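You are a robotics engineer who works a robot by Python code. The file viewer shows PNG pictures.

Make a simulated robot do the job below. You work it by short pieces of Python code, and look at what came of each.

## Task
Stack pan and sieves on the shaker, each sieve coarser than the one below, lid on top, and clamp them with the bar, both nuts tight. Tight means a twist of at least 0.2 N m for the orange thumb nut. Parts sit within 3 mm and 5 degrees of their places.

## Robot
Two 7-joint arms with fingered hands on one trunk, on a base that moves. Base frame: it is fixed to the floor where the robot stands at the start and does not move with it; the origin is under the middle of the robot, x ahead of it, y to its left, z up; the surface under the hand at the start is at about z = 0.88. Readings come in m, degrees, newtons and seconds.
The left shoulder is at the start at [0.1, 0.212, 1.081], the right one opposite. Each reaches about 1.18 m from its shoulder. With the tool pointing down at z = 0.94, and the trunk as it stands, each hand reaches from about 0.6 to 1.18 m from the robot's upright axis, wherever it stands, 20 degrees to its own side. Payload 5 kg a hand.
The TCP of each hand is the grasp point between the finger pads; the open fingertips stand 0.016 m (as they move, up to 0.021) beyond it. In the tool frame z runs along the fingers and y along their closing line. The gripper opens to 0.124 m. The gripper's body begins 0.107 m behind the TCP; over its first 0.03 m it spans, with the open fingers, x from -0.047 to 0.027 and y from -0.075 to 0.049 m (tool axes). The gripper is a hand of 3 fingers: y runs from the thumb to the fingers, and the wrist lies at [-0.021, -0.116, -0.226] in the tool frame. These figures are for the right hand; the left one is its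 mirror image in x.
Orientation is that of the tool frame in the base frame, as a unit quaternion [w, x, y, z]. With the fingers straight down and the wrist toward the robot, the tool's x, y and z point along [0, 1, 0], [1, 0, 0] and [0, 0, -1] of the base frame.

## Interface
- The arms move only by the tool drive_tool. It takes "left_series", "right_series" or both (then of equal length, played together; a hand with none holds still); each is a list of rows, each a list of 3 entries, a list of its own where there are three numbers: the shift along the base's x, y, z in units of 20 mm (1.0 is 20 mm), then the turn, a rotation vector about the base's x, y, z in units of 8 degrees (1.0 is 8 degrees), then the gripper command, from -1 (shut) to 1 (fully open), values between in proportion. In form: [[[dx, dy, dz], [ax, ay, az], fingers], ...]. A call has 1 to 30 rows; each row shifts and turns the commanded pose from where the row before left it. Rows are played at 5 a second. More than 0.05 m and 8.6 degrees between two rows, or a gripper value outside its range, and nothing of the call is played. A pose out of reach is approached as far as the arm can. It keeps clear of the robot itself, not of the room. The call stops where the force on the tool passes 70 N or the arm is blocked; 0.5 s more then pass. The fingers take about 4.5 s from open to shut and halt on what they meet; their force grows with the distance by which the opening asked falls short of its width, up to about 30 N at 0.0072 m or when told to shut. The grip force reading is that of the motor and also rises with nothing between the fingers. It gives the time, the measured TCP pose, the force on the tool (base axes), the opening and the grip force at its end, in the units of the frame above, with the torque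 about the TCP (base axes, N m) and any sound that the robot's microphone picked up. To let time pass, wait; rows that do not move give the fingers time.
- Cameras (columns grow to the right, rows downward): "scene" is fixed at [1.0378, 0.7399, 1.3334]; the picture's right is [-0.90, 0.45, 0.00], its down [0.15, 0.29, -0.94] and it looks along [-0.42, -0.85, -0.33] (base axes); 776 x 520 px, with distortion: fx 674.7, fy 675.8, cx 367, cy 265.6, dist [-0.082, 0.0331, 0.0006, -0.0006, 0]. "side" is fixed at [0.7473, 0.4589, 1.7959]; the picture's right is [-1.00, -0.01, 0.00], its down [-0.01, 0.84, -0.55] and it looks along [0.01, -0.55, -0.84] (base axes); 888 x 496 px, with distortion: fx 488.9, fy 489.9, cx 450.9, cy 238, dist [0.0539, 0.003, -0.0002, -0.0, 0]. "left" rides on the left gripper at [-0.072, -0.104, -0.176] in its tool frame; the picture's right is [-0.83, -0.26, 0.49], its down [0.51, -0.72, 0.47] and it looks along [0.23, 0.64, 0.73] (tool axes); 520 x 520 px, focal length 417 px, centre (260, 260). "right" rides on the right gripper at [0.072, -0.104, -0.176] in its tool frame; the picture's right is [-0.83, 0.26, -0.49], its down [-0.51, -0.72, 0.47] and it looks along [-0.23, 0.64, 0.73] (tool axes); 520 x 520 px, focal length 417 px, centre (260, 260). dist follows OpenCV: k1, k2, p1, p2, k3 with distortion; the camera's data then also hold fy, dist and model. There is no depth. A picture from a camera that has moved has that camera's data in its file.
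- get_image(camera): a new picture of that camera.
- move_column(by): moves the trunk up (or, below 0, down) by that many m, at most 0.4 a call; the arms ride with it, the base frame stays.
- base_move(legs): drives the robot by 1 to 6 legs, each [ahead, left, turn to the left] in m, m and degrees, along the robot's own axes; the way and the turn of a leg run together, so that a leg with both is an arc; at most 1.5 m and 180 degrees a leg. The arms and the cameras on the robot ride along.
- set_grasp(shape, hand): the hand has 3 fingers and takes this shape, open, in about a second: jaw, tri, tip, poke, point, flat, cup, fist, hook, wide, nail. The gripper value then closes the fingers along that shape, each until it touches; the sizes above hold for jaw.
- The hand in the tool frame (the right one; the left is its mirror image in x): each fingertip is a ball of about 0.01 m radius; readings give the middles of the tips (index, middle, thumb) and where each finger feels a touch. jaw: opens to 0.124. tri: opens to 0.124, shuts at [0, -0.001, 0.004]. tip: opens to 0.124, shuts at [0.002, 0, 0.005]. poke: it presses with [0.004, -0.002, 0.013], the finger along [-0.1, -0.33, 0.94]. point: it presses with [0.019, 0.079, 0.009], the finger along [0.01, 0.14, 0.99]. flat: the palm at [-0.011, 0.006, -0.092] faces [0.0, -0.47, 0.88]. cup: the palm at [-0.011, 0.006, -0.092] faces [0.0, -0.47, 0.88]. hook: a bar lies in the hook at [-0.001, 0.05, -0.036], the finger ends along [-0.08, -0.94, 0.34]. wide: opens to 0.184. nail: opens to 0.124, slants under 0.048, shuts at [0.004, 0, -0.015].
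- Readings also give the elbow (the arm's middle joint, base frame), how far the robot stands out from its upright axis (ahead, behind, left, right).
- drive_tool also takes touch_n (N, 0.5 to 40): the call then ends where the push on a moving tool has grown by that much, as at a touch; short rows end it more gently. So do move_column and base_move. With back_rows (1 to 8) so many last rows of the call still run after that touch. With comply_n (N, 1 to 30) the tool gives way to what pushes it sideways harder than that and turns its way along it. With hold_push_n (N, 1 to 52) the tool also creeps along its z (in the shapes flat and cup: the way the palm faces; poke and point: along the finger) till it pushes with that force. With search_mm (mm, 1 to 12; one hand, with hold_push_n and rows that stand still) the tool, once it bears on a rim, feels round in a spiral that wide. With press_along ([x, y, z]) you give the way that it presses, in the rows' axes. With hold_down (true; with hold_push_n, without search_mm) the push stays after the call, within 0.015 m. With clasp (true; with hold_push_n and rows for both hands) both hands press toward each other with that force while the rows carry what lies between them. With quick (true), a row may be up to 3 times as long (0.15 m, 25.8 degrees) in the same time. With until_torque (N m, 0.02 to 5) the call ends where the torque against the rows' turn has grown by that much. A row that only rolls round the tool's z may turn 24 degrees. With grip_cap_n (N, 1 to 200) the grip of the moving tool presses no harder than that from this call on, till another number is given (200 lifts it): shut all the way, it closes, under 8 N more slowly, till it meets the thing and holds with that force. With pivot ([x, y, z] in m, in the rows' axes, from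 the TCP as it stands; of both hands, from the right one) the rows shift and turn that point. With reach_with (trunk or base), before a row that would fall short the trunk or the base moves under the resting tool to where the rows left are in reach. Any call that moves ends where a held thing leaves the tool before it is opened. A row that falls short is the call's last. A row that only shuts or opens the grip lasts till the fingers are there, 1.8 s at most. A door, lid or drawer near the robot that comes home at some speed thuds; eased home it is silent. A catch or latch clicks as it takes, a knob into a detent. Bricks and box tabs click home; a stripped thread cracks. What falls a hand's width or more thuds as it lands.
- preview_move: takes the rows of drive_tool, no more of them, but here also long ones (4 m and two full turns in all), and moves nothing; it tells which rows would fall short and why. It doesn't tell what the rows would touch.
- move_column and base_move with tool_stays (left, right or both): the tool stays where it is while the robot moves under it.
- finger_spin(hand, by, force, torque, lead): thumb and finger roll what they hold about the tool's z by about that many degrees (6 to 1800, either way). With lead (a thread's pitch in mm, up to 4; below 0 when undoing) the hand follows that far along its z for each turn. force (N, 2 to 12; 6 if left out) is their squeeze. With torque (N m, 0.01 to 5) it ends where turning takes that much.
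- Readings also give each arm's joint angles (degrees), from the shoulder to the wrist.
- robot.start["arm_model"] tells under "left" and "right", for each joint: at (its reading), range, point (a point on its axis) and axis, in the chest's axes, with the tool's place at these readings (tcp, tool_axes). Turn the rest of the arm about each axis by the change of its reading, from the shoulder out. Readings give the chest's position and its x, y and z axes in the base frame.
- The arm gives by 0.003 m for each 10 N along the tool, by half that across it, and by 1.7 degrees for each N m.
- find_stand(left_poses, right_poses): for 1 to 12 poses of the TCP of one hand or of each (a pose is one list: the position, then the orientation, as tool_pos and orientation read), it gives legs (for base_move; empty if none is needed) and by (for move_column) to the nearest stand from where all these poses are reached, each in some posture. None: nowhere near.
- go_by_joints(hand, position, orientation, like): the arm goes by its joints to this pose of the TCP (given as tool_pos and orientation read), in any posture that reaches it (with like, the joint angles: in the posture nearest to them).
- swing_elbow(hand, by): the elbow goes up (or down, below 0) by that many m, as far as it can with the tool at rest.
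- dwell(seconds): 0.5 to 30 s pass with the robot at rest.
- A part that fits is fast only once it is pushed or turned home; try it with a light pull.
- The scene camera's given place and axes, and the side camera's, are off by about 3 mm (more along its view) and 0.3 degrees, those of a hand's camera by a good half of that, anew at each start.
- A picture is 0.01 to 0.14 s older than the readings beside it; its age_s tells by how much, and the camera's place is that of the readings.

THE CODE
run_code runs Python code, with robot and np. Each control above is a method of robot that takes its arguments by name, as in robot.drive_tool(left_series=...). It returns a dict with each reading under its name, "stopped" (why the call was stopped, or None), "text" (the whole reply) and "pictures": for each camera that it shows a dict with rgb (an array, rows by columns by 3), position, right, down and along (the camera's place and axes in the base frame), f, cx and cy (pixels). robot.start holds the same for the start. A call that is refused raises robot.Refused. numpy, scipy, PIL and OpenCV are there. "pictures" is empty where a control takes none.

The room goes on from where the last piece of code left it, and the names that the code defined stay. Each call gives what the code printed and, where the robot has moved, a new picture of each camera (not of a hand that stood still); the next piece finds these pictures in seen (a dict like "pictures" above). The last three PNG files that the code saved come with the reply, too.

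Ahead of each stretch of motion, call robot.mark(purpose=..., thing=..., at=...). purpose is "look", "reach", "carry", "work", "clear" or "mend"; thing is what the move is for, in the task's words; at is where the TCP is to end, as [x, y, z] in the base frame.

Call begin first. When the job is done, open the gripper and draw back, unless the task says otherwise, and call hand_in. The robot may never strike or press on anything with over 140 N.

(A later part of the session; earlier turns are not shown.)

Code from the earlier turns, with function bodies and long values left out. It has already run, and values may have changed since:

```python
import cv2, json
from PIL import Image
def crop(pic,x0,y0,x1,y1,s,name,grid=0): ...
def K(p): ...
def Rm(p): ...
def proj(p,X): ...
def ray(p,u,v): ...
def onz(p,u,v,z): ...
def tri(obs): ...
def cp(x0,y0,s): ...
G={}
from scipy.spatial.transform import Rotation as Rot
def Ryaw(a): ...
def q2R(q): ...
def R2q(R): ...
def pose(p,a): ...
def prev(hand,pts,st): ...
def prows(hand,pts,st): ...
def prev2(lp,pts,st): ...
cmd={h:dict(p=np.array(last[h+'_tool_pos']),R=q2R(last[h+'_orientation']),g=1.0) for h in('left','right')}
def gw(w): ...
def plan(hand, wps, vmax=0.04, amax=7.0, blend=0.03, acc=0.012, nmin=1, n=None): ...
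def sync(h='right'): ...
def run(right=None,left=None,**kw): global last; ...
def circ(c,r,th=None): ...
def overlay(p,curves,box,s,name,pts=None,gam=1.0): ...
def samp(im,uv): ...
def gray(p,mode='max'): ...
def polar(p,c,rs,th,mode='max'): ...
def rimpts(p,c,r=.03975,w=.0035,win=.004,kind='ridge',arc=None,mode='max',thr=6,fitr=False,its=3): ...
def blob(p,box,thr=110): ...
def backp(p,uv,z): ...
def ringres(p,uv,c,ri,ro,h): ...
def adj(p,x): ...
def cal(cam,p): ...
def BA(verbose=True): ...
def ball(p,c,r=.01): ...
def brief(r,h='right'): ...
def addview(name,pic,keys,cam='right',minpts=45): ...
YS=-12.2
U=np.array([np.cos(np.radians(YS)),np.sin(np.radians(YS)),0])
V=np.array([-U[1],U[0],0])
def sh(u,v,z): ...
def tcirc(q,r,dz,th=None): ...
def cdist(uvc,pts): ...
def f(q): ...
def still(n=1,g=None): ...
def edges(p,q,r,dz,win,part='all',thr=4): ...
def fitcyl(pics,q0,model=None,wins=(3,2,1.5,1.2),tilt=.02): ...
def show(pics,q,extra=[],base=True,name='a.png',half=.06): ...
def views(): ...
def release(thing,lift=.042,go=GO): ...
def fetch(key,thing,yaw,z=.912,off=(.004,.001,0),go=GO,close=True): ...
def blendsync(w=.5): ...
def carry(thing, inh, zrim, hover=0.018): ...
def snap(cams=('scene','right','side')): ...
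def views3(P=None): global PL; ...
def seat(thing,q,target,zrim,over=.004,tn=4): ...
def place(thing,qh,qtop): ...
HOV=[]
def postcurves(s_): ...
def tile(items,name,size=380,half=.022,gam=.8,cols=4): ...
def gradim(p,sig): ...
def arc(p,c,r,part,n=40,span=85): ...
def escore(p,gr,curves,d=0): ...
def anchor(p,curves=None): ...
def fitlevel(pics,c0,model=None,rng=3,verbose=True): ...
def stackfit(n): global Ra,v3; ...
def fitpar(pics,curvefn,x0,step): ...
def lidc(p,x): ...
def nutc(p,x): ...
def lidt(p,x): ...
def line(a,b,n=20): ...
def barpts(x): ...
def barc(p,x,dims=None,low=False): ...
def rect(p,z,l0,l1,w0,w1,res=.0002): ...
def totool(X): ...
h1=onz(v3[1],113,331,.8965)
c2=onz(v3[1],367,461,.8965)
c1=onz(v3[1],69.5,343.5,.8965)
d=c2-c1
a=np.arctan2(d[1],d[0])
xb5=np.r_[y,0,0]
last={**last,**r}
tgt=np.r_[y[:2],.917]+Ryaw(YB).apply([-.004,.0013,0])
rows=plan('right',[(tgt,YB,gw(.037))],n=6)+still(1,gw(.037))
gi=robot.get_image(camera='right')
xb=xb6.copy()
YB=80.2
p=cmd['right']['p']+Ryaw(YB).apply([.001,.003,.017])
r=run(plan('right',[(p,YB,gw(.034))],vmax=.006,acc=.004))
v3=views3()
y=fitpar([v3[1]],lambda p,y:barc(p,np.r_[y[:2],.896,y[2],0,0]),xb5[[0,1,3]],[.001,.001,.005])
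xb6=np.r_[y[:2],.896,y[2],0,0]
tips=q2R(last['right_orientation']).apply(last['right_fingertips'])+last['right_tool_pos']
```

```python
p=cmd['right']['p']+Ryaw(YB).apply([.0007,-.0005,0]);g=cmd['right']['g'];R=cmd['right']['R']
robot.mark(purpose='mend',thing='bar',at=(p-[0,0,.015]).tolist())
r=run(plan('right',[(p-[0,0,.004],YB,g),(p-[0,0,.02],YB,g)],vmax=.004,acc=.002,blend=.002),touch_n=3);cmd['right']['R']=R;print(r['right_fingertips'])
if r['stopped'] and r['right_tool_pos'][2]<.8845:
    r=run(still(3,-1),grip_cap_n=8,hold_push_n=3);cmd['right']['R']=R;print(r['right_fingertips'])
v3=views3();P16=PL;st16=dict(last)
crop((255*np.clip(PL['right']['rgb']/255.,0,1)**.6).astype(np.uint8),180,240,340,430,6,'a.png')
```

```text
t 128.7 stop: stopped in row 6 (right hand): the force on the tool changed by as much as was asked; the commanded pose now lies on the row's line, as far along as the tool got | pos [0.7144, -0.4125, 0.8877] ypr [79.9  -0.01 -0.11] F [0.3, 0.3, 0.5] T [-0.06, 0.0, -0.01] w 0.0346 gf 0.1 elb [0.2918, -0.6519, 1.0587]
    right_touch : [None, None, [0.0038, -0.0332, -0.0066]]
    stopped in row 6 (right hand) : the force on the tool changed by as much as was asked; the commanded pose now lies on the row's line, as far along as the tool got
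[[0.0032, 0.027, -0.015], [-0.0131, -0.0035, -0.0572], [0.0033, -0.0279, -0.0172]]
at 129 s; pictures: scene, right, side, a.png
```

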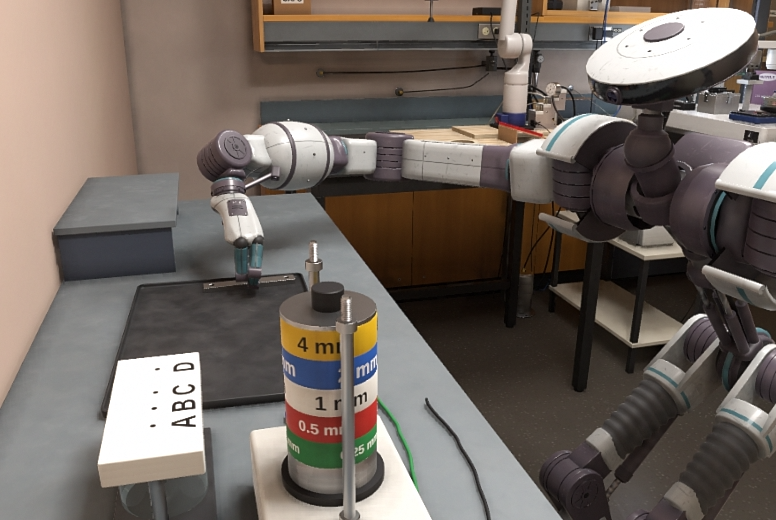

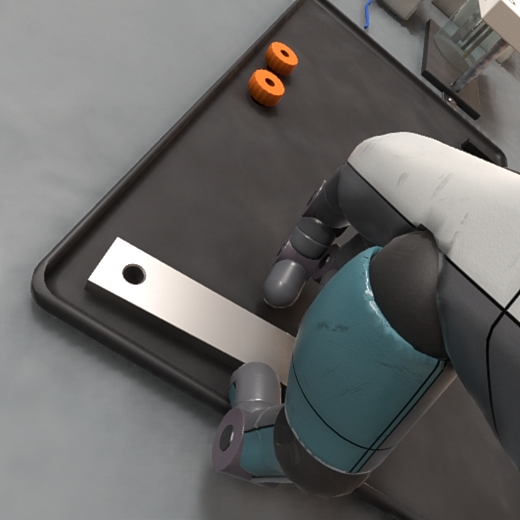

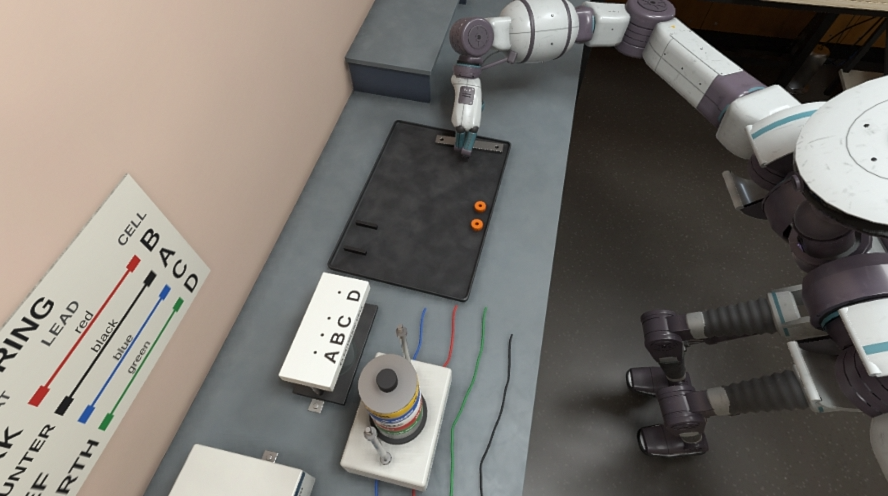

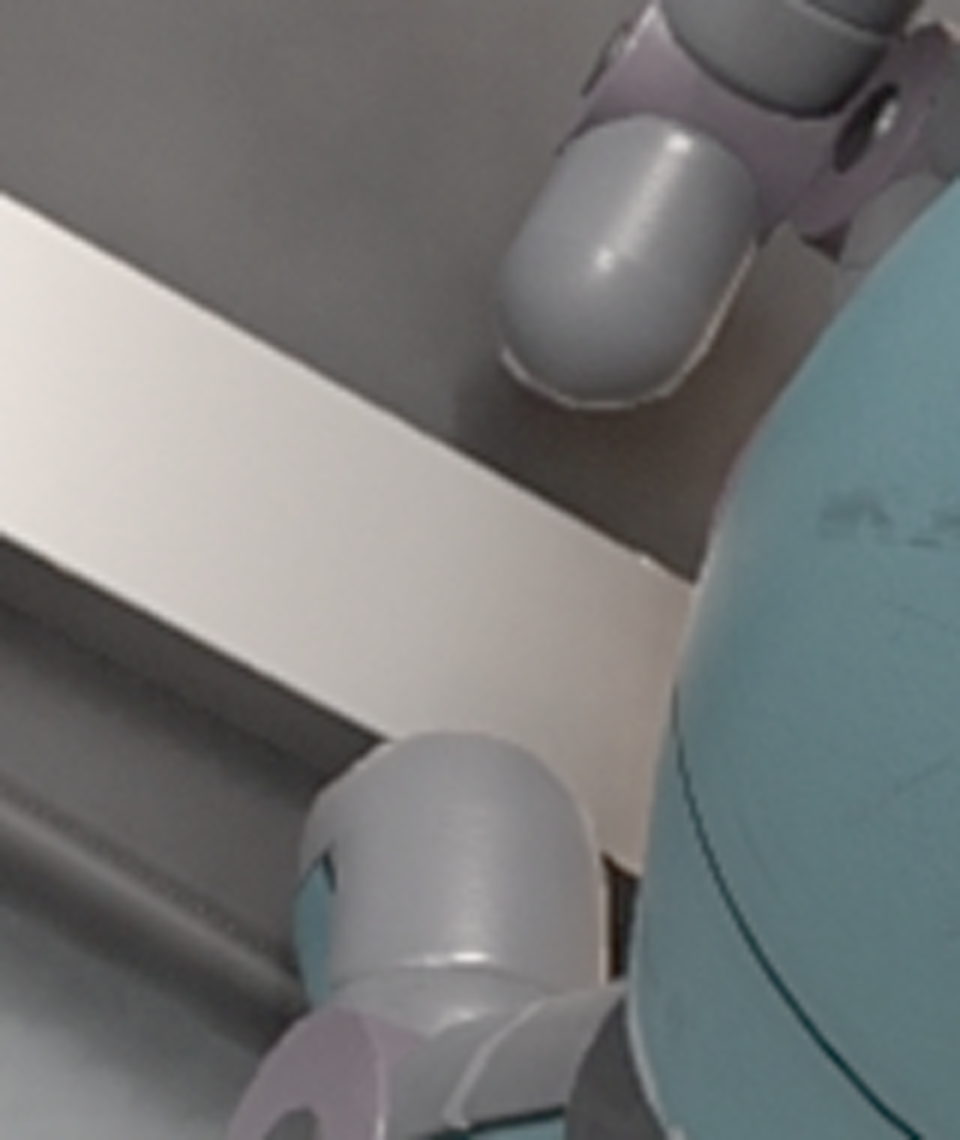

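```python
p=cmd['right']['p']+Ryaw(YB).apply([0,.008,0]);g=cmd['right']['g'];R=cmd['right']['R']
robot.mark(purpose='mend',thing='bar',at=(p-[0,0,.004]).tolist())
r=run(plan('right',[(p,YB,g)],vmax=.003,acc=.002)+still(2),hold_push_n=3);cmd['right']['R']=R;print(r['right_fingertips'])
v3=views3();P16=PL;st16=dict(last)
crop((255*np.clip(PL['right']['rgb']/255.,0,1)**.6).astype(np.uint8),180,240,340,430,6,'a.png')
```

```text
t 130.3 stop: None | pos [0.7161, -0.4051, 0.8849] ypr [79.9  -0.01 -0.11] F [0.2, -0.4, 1.9] T [-0.06, 0.05, 0.02] w 0.035 gf 0.1 elb [0.2928, -0.6497, 1.055]
    left_mean force : [-0.14, -0.24, 0.24]
    right_mean force : [-0.07, -0.66, 1.96]
    right_touch : [None, None, [0.0014, -0.0342, -0.0097]]
[[0.0032, 0.027, -0.015], [-0.0131, -0.0035, -0.0572], [0.0027, -0.0287, -0.0152]]
at 130 s; pictures: scene, right, side, a.png
```

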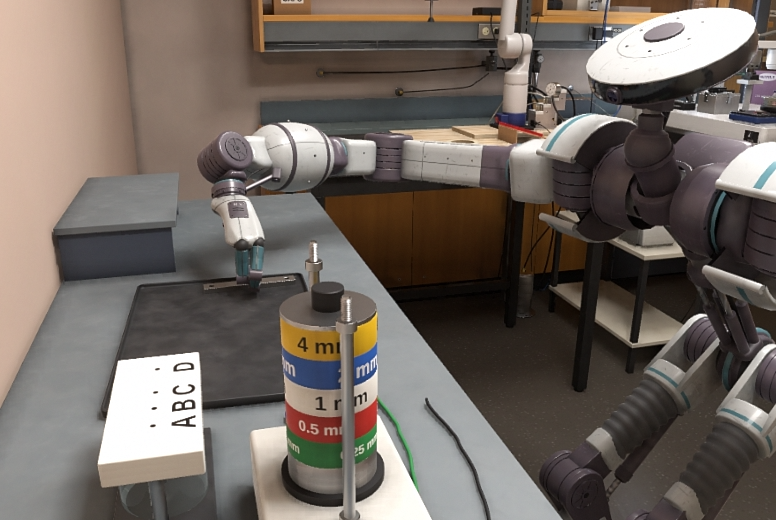

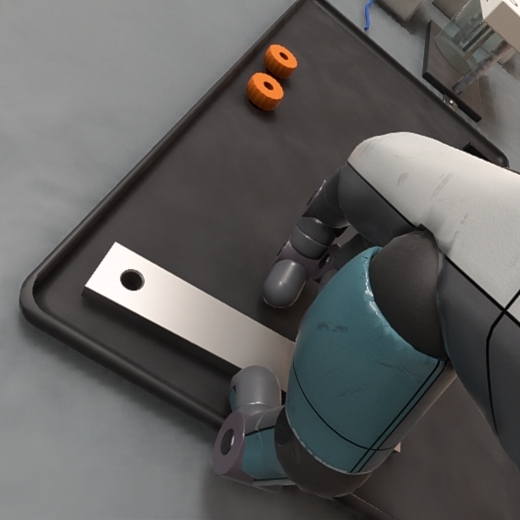

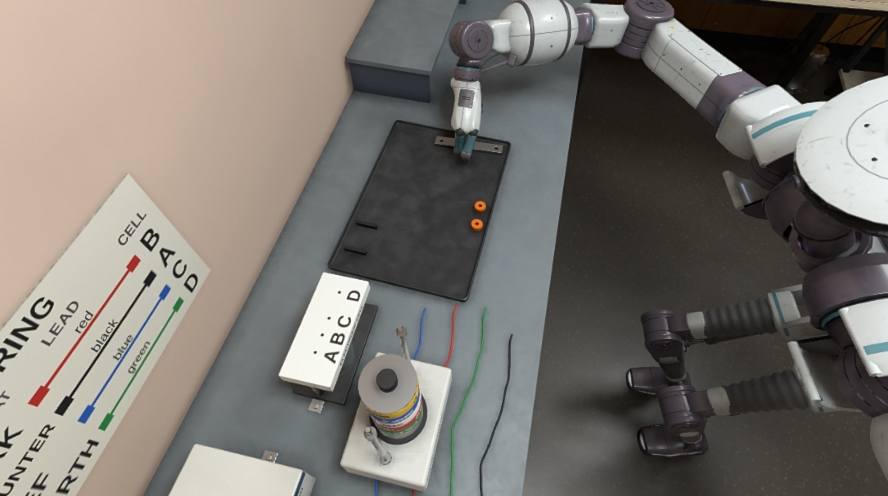

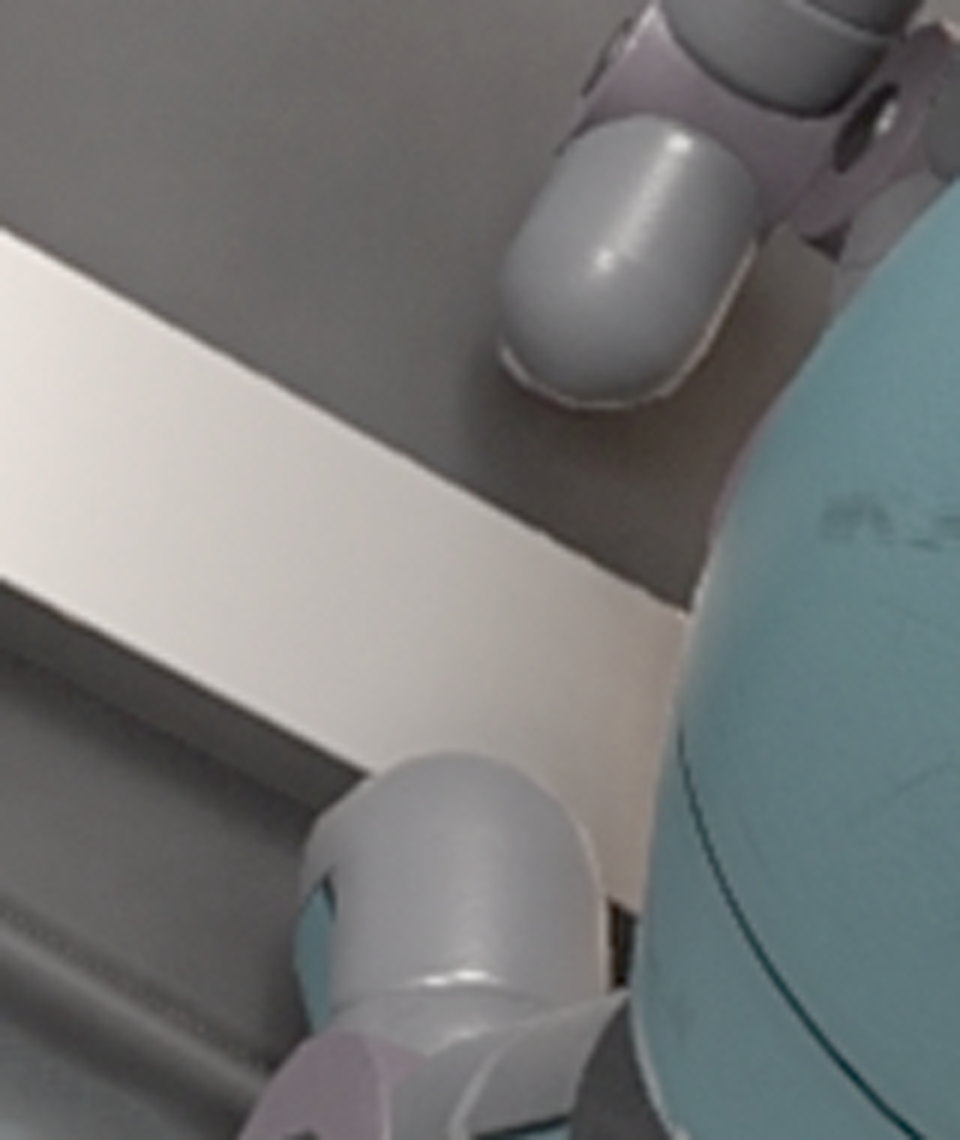

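```python
p=cmd['right']['p']+Ryaw(YB).apply([0,.014,.001]);g=cmd['right']['g'];R=cmd['right']['R']
robot.mark(purpose='mend',thing='bar',at=(p-[0,0,.002]).tolist())
r=run(plan('right',[(p,YB,g)],vmax=.004,acc=.002)+still(3),hold_push_n=3);cmd['right']['R']=R;print(r['right_fingertips'])
v3=views3();P16=PL;st16=dict(last)
h1=onz(v3[1],131,280,.896)
y=fitpar([v3[1]],lambda p,y:barc(p,np.r_[y[:2],.896,y[2],0,0]),np.r_[h1[:2]+.07*np.array([np.cos(xb6[3]),np.sin(xb6[3])]),xb6[3]],[.001,.001,.008]);xb7=np.r_[y[:2],.896,y[2],0,0];print(y,np.degrees(y[2]),totool(xb7[:3]))
overlay(v3[1],barc(0,xb7),(40,200,460,520),3,'a.png',gam=.6)
```

```text
t 132.5 stop: None | pos [0.7167, -0.3905, 0.881] ypr [79.9   0.1  -0.12] F [-1.3, 0.0, 3.9] T [-0.23, 0.07, -0.03] w 0.035 gf 0.1 elb [0.3018, -0.6479, 1.0572]
    left_mean force : [0.16, 0.12, -0.11]
    right_mean force : [-0.42, -0.57, 2.37]
    right_touch : [None, None, [0.0004, -0.0568, -0.0126]]
[[0.0032, 0.027, -0.015], [-0.0131, -0.0035, -0.0572], [0.0029, -0.0273, -0.0169]]
[ 0.714  -0.4019 -0.166 ] -9.509231551719163 [ 0.0006 -0.0118 -0.015 ]
at 132 s; pictures: scene, right, side, a.png
```

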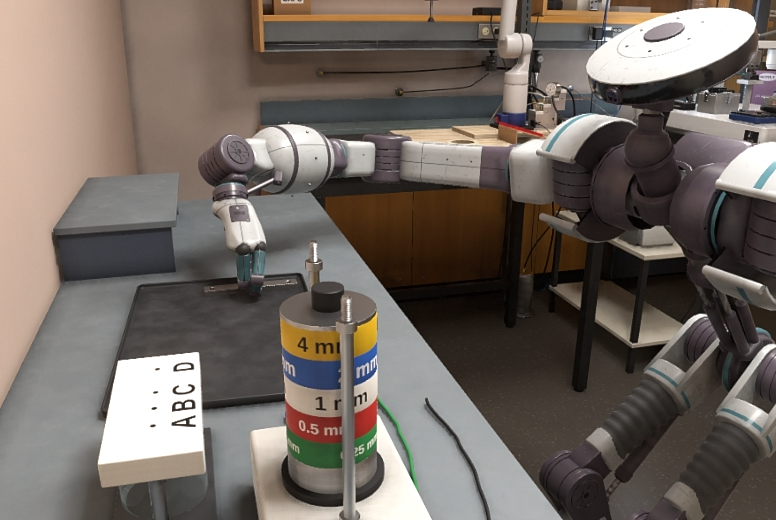

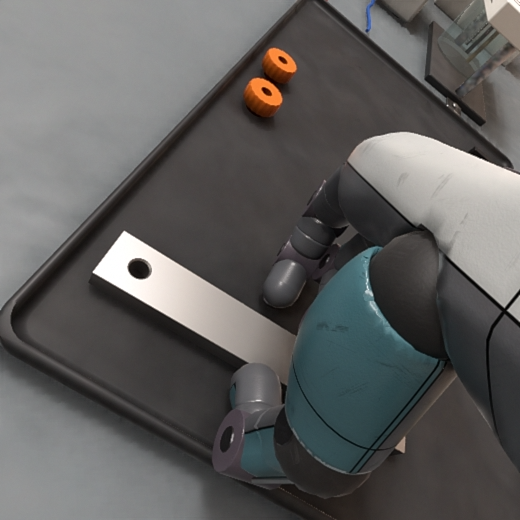

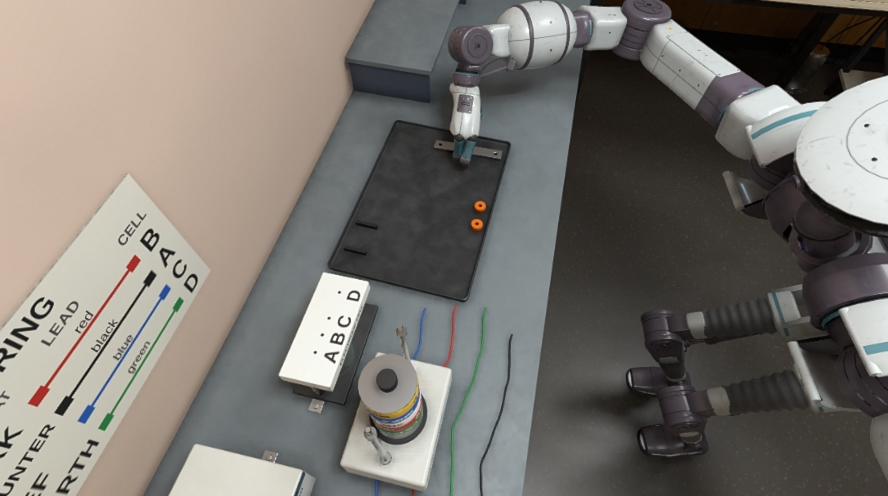

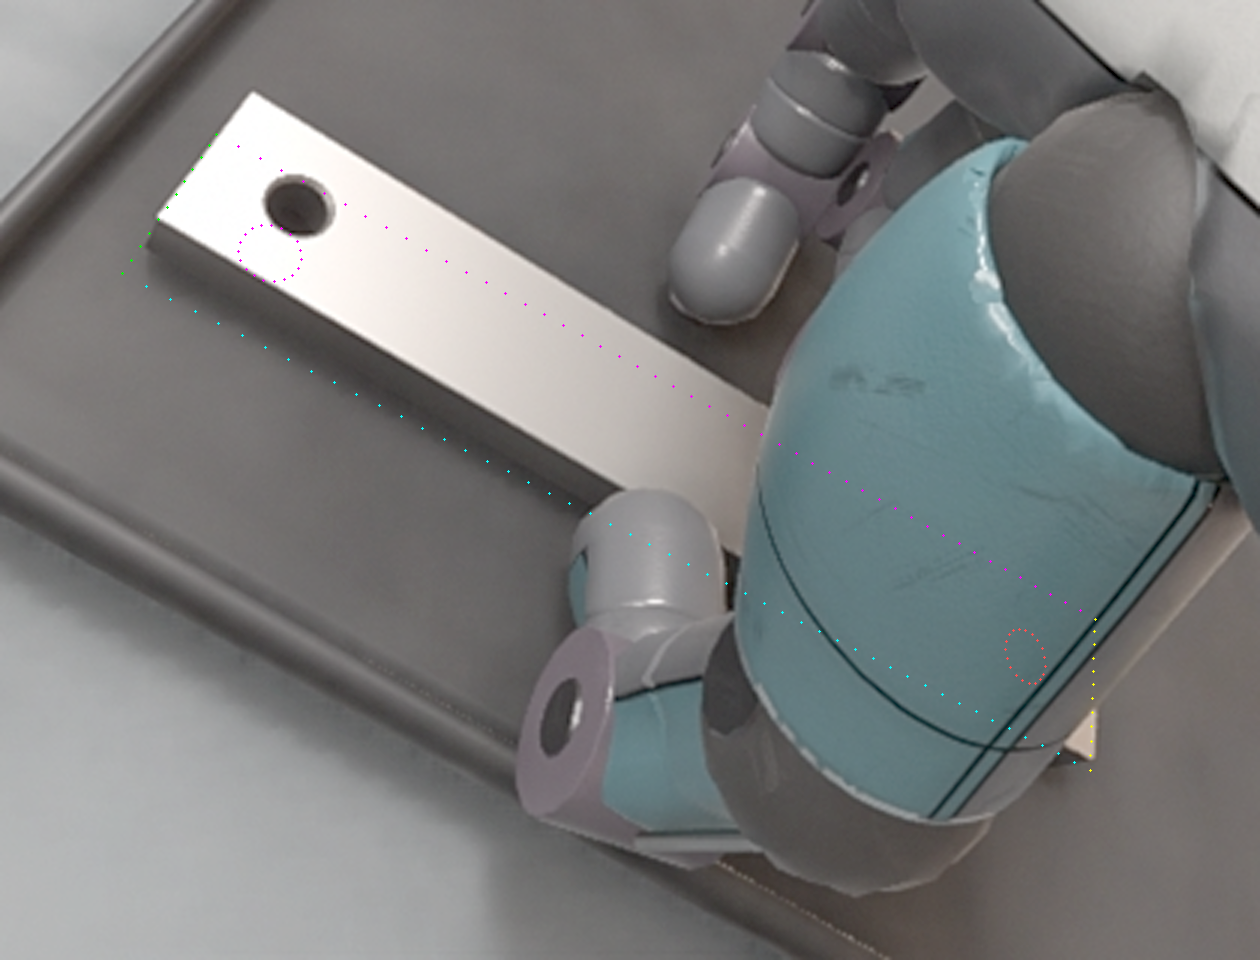

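```python
def fitbar_hand(p,hole,c1,c2,z):
    h1=onz(p,*hole,z);d=onz(p,*c2,z)-onz(p,*c1,z);a=np.arctan2(d[1],d[0]);print('len',np.linalg.norm(d))
    y=fitpar([p],lambda p,y:barc(p,np.r_[y[:4],0,0]),np.r_[h1+.07*np.array([np.cos(a),np.sin(a),0]),a],[.001,.001,.001,.005]);print(y,np.degrees(y[3]),totool(y[:3]));return np.r_[y,0,0]
k=cp(40,200,3)
xb7=fitbar_hand(v3[1],k(298,206),k(157,216),k(1096,760),.896)
overlay(v3[1],barc(0,xb7,low=True),(40,200,460,520),3,'a.png',gam=.6)
```

```text
len 0.17194240751378137
[ 0.715  -0.3967  0.8965 -0.2125] -12.173707284492536 [ 0.0005 -0.0064 -0.0155]
at 132 s; pictures: a.png
```

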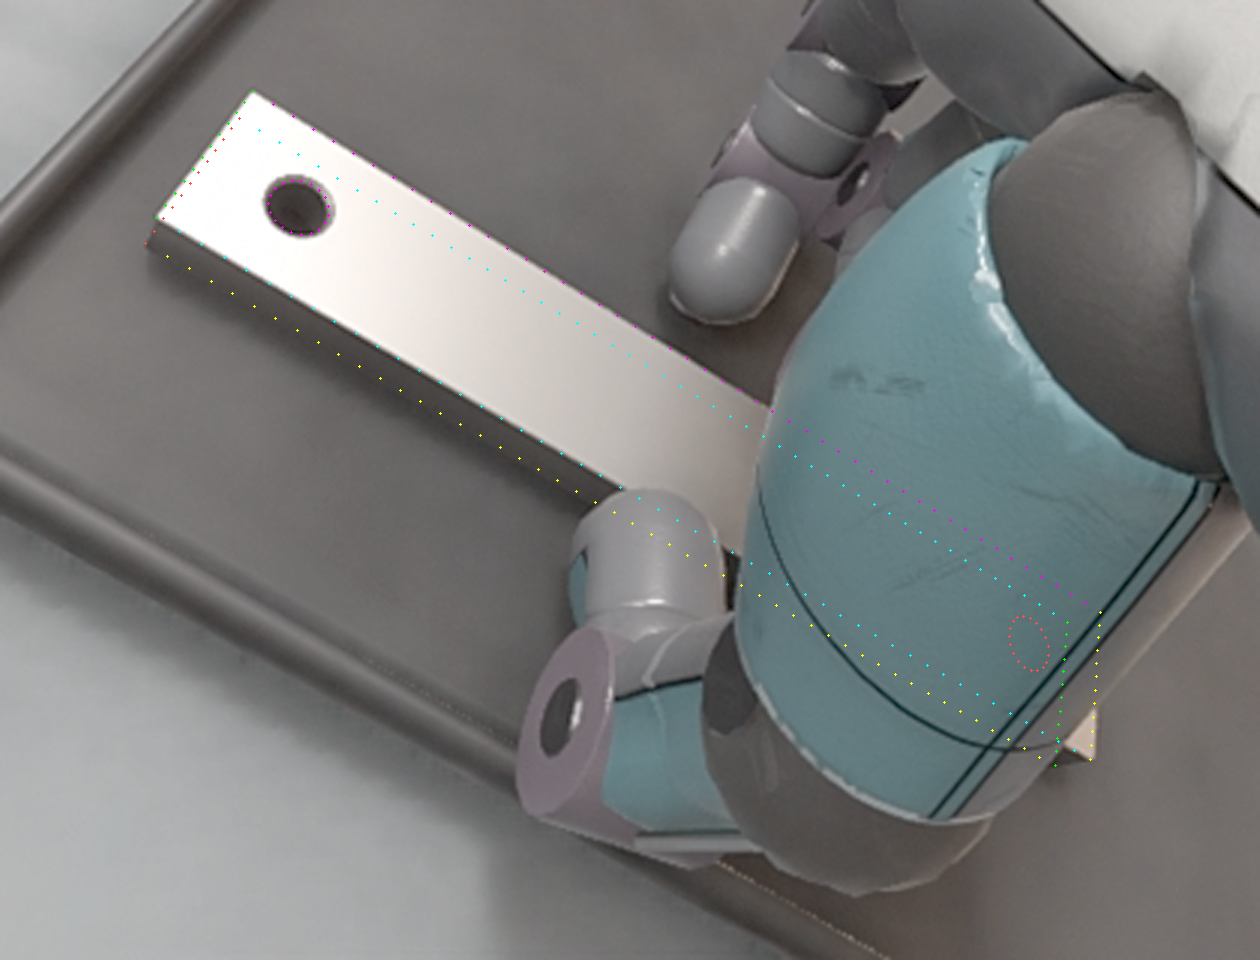

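```python
p=cmd['right']['p']+Ryaw(YB).apply([-.0035,0,0]);g=cmd['right']['g'];R=cmd['right']['R']
robot.mark(purpose='mend',thing='bar',at=p.tolist())
r=run(plan('right',[(p,YB,g)],n=2)+still(3,-1),grip_cap_n=8,hold_push_n=3);cmd['right']['R']=R;print(r['right_fingertips'])
v3=views3();P17=PL;st17=dict(last)
crop((255*np.clip(PL['right']['rgb']/255.,0,1)**.6).astype(np.uint8),40,200,460,520,3,'a.png')
```

```text
t 135.0 stop: None | pos [0.7219, -0.3932, 0.8817] ypr [80.24  0.1  -0.12] F [-0.9, -1.2, 3.6] T [0.01, 0.0, 0.04] w 0.0187 gf 7.9 elb [0.3077, -0.6485, 1.0537]
    left_mean force : [0.01, 0.24, -0.13]
    right_mean force : [-0.28, -0.75, 2.92]
    right_touch : [[0.0063, 0.0096, -0.0126], None, [0.0026, -0.015, -0.0142]]
[[0.0057, 0.017, -0.0135], [-0.0128, -0.0049, -0.0681], [0.0033, -0.0249, -0.016]]
at 135 s; pictures: scene, right, side, a.png
```

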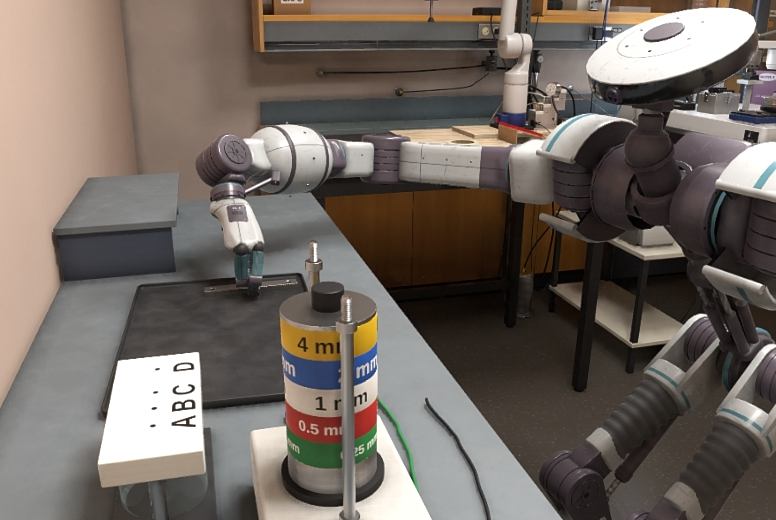

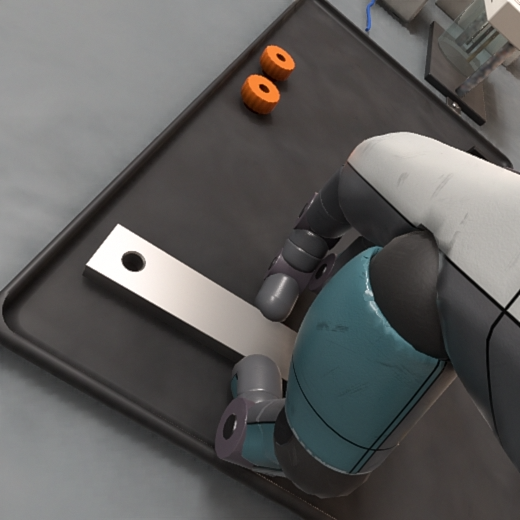

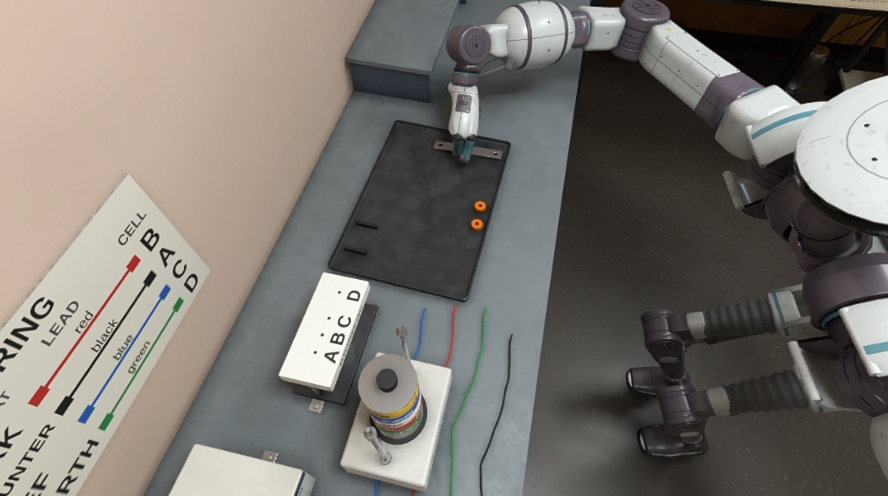

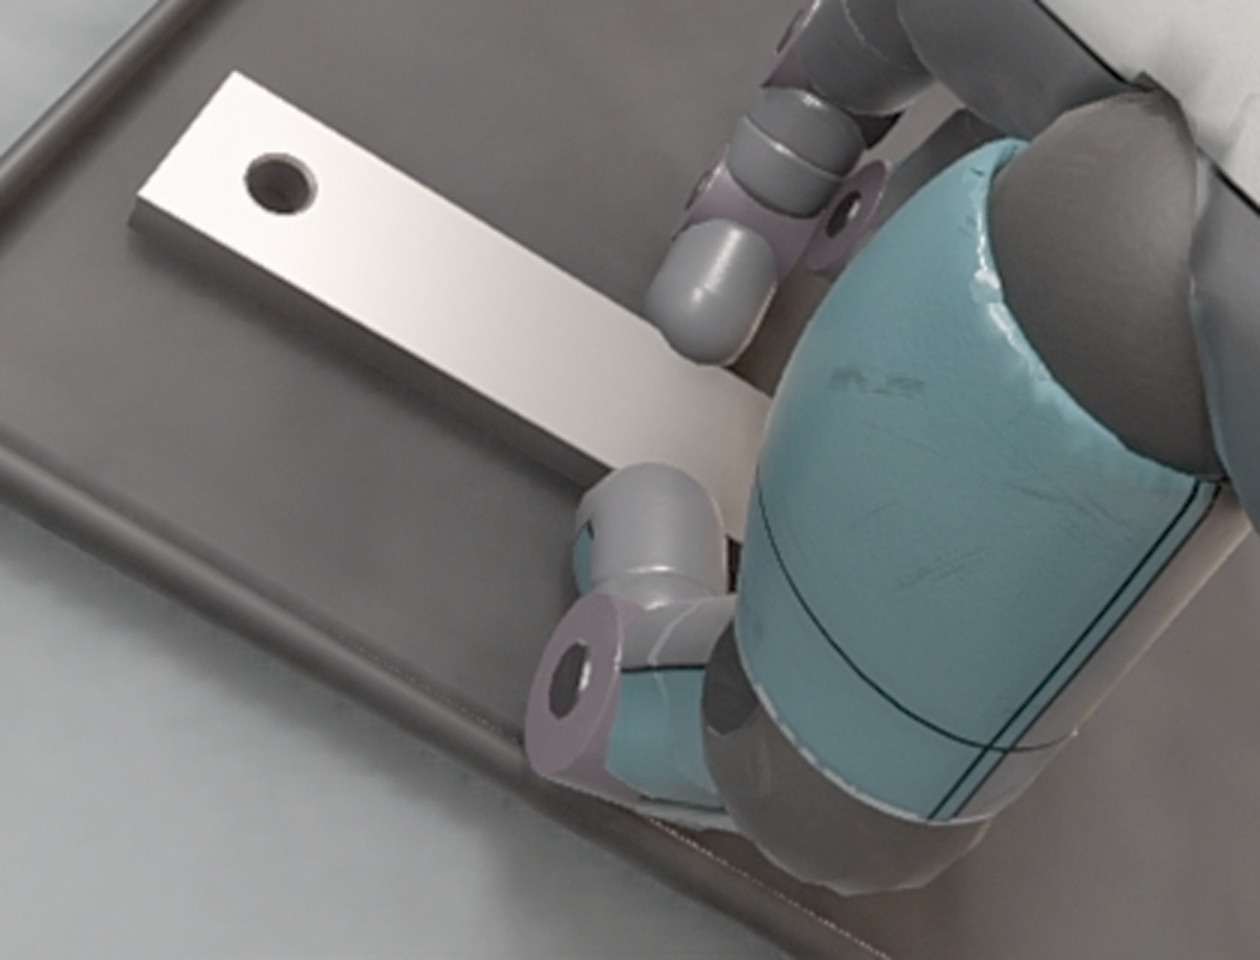

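```python
xb8=fitbar_hand(v3[1],k(281,184),k(138,192),k(1076,737),.8965)
p=cmd['right']['p'].copy()
robot.mark(purpose='carry',thing='bar',at=sh(.004,-.004,1.129).tolist())
r=run(plan('right',[(p+[0,0,.016],YB,-1)],vmax=.006,acc=.003),grip_cap_n=11);print(last['right_fingertips'])
v3=views3();P18=PL;st18=dict(last)
y=fitpar([v3[1]],lambda p,y:barc(p,y),xb8+np.r_[np.array(last['right_tool_pos'])-st17['right_tool_pos'],0,0,0],[.001,.001,.001,.005,.005,.02]);print(y,np.degrees(y[3:]),totool(y[:3]))
Image.fromarray(cv2.resize(np.dstack([P17['right']['rgb'][...,0],PL['right']['rgb'][...,0],PL['right']['rgb'][...,0]])[200:500,60:420],None,fx=3,fy=3)).save('a.png')
overlay(v3[0],barc(0,y),(190,250,320,310),10,'b.png',gam=.6)
```

```text
len 0.1705951892737635
[ 0.715  -0.3962  0.8958 -0.1964] -11.254410940698651 [ 0.0062 -0.0042 -0.0141]
t 136.2 stop: None | pos [0.7223, -0.3925, 0.8955] ypr [80.24  0.1  -0.12] F [-0.9, -1.5, -1.2] T [0.04, 0.03, -0.02] w 0.0182 gf 11.5 elb [0.3061, -0.6446, 1.0578]
    right_touch : [[0.0038, 0.0107, -0.012], None, [0.0015, -0.0175, -0.0119]]
[[0.0054, 0.0171, -0.0142], [-0.0138, -0.0029, -0.0703], [0.0033, -0.0249, -0.016]]
[ 0.7162 -0.3949  0.91   -0.1996 -0.0055 -0.0098] [-11.4353  -0.3124  -0.561 ] [ 0.0055 -0.0034 -0.0146]
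at 136 s; pictures: scene, right, side, a.png, b.png
```

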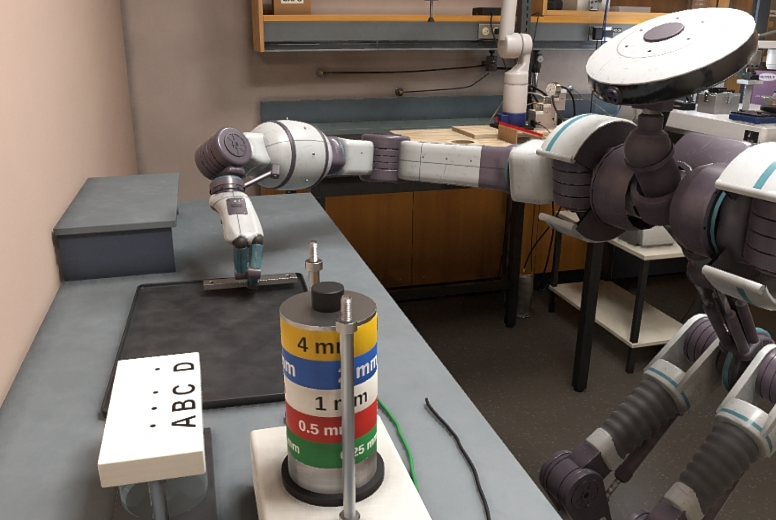

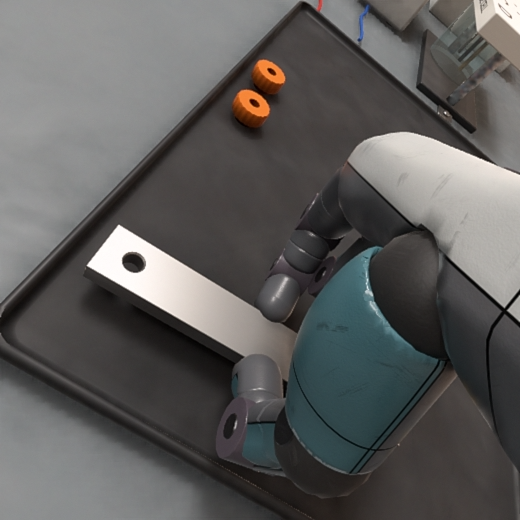

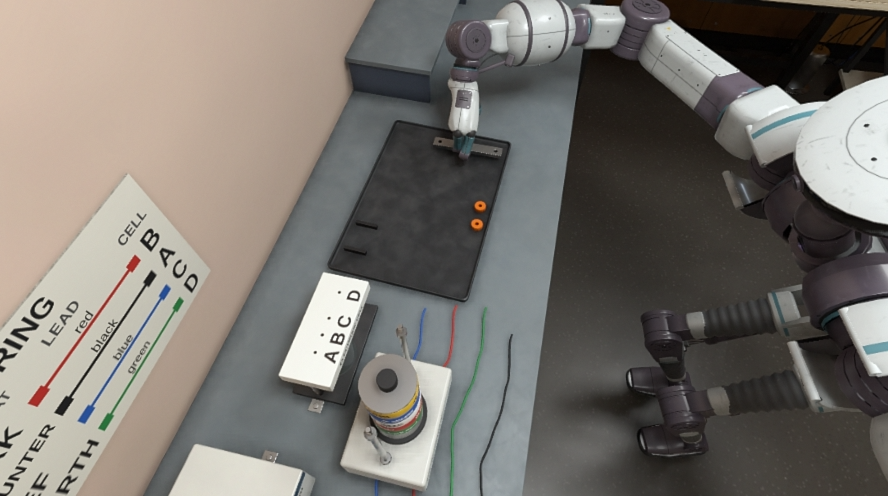

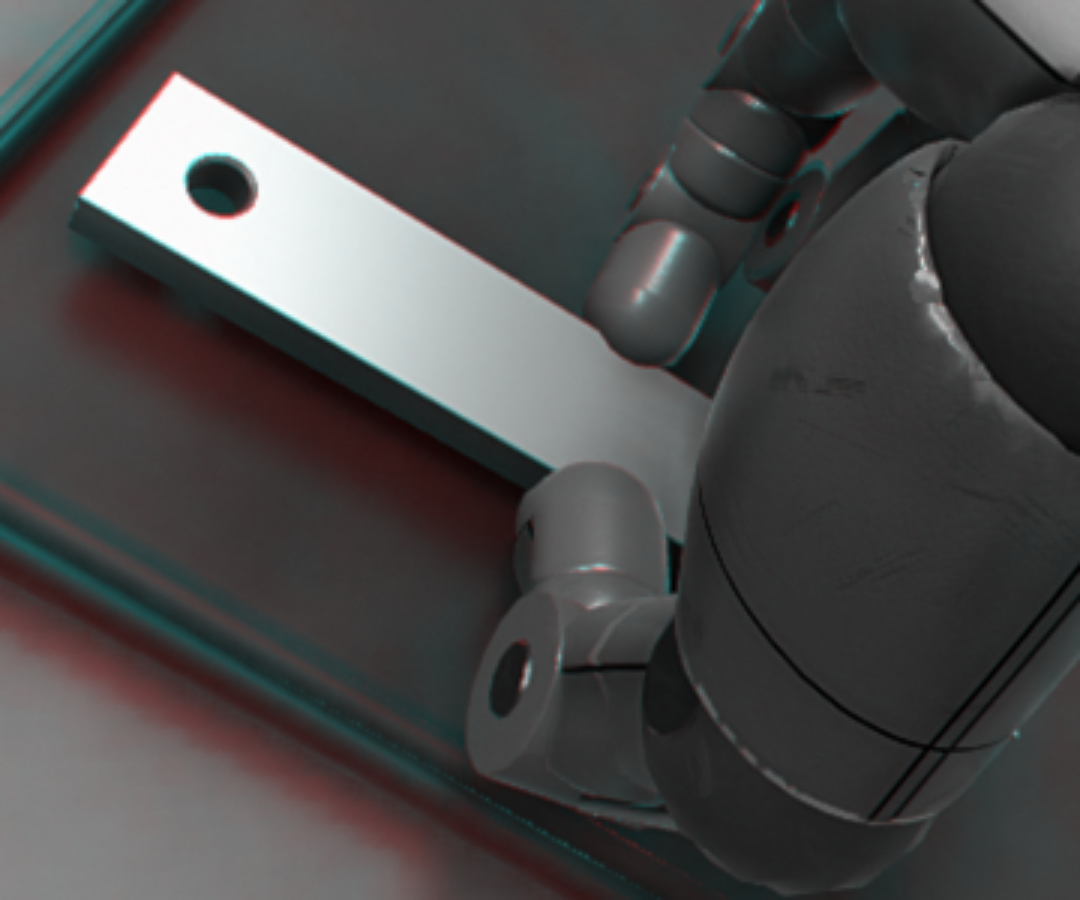

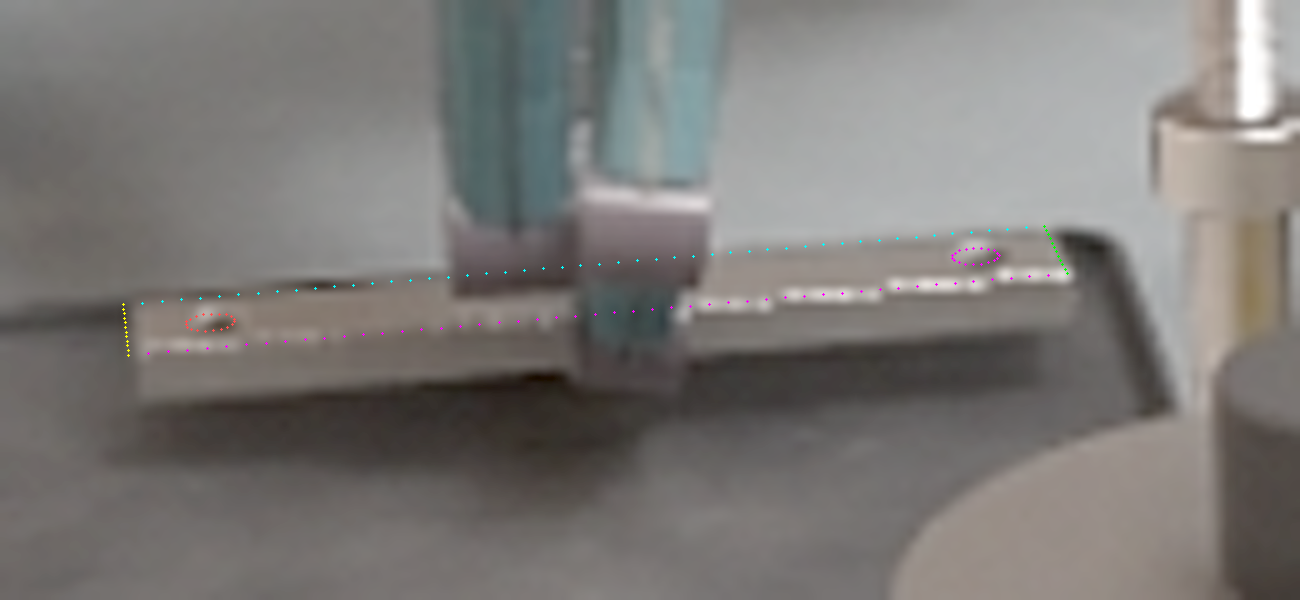

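```python
inb=totool(y[:3]);Rb_in=q2R(last['right_orientation']).inv()*Rot.from_euler('ZYX',y[3:])
blendsync(.8);p=cmd['right']['p'].copy();YT=YS+1.6
end=sh(0,0,1.171)-Ryaw(YT).apply(inb)+[.0003,.0015,0]
robot.mark(purpose='carry',thing='bar',at=(end-[0,0,.027]).tolist())
rows=plan('right',[(p+[0,0,.06],YB,-1),(sh(-.05,-.22,1.185),YT,-1),(end+[0,0,.03],YT,-1),(end,YT,-1)],vmax=.04,amax=6,acc=.007,blend=[.035,.08,.025])
print(len(rows));r=run(rows)
v3=views3();P19=PL;st19=dict(last)
```

```text
28
t 142.2 stop: None | pos [0.8372, 0.252, 1.1549] ypr [-10.55  -0.16   0.01] F [-0.3, -0.5, -1.0] T [-0.02, 0.0, 0.01] w 0.0182 gf 10.9 elb [0.5311, -0.134, 1.2763]
    right_touch : [[0.0034, 0.01, -0.0113], None, [0.0007, -0.0154, -0.012]]
at 142 s; pictures: scene, right, side
```

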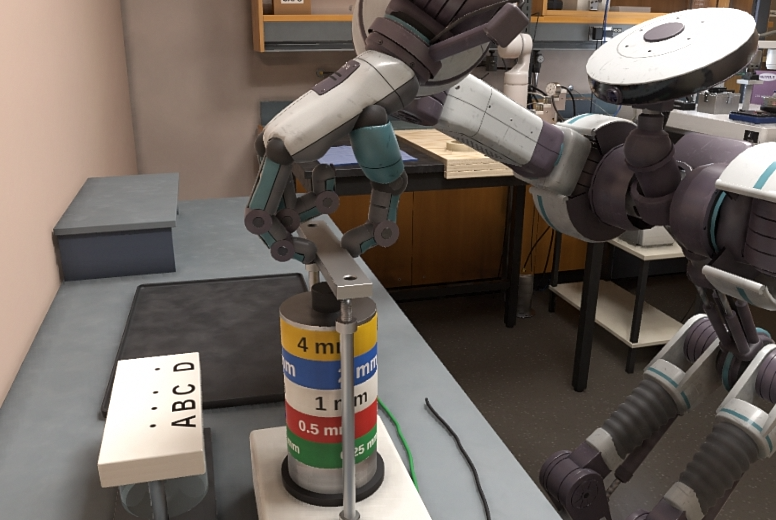

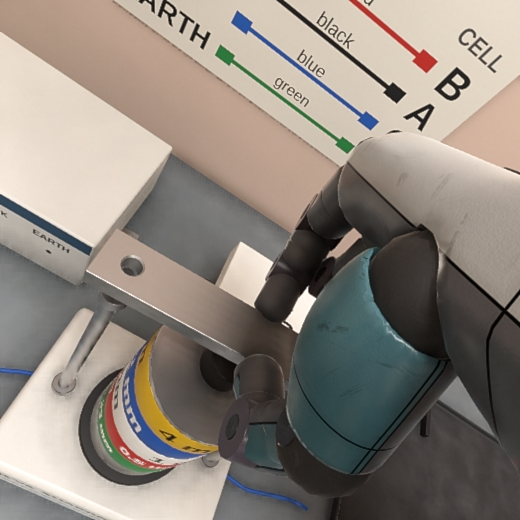

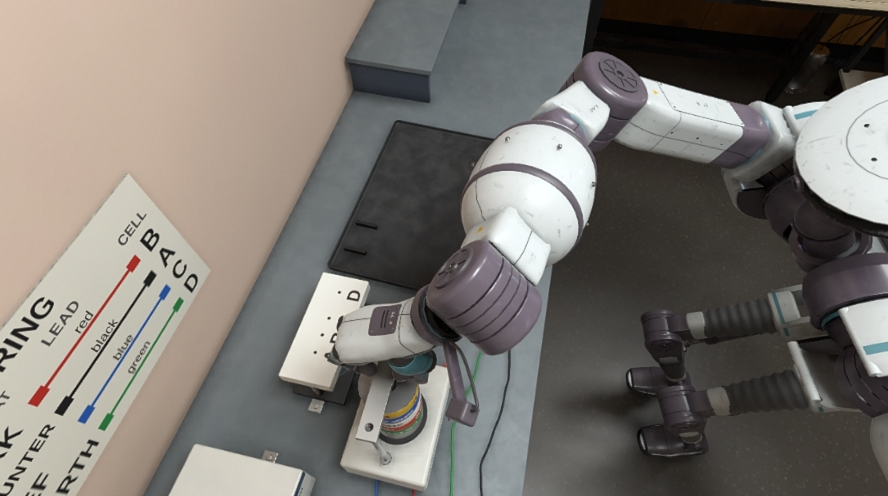

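```python
def anchor2(p): return anchor(p,[arc(p,G['postL_col']-[0,0,.0078],.008,'near',25,50),arc(p,G['ring']-[0,0,.0033],.048,'near',50),arc(p,G['postL_base'],.008,'near',20),arc(p,G['postL_base']-[0,0,.006],.008,'near',20)])
Ra=anchor2(v3[1]);pics=[v3[0],Ra,v3[2]]
print('check');anchor(cal('right',HOV[-1][0]['right']));anchor2(cal('right',HOV[-1][0]['right']))
Rh=q2R(last['right_orientation'])
x0=np.r_[Rh.apply(inb)+last['right_tool_pos']+Ra['position']-v3[1]['position'],(Rh*Rb_in).as_euler('ZYX')]
def holes(y):
    P=barpts(y)
    for s_,l in(('L',-.07),('R',.07)):
        d=P(l,0,-.008)-G[f'post{s_}_top'];print(s_,'u,v,z mm',np.round(np.array([d@U,d@V,d[2]])*1e3,2))
    print(np.degrees(y[3:]))
holes(x0)
yb=fitpar(pics,lambda p,y:barc(p,y),x0,[.001,.001,.001,.007,.007,.02]);holes(yb)
yb2=fitpar(pics[::2],lambda p,y:barc(p,y),yb,[.001,.001,.001,.007,.007,.02]);holes(yb2)
pc=postcurves('L')[::2]+postcurves('R')[::2]
overlay(pics[0],barc(0,yb)+pc,(285,205,385,340),8,'a.png',gam=.7)
overlay(pics[1],barc(0,yb)+pc,(70,215,200,330),8,'b.png',gam=.7)
overlay(pics[2],barc(0,yb)+pc,(345,365,410,470),9,'c.png',gam=1)
```

```text
anchor mm [ 0.6 -1.2 -0.2]
check
anchor mm [-0.7 -1.9 -0.7]
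anchor mm [-0.4 -1.5 -0.7]
L u,v,z mm [0.54 2.18 6.  ]
R u,v,z mm [0.57 1.87 6.4 ]
[-102.2307   -0.1658   -0.2993]
L u,v,z mm [-3.46  1.38  5.73]
R u,v,z mm [0.2  1.13 5.58]
[-100.7418    0.0621   -0.0312]
L u,v,z mm [-3.47 -0.59  5.07]
R u,v,z mm [ 0.46 -0.83  7.1 ]
[-100.6356   -0.829     0.8541]
at 142 s; pictures: a.png, b.png, c.png
```

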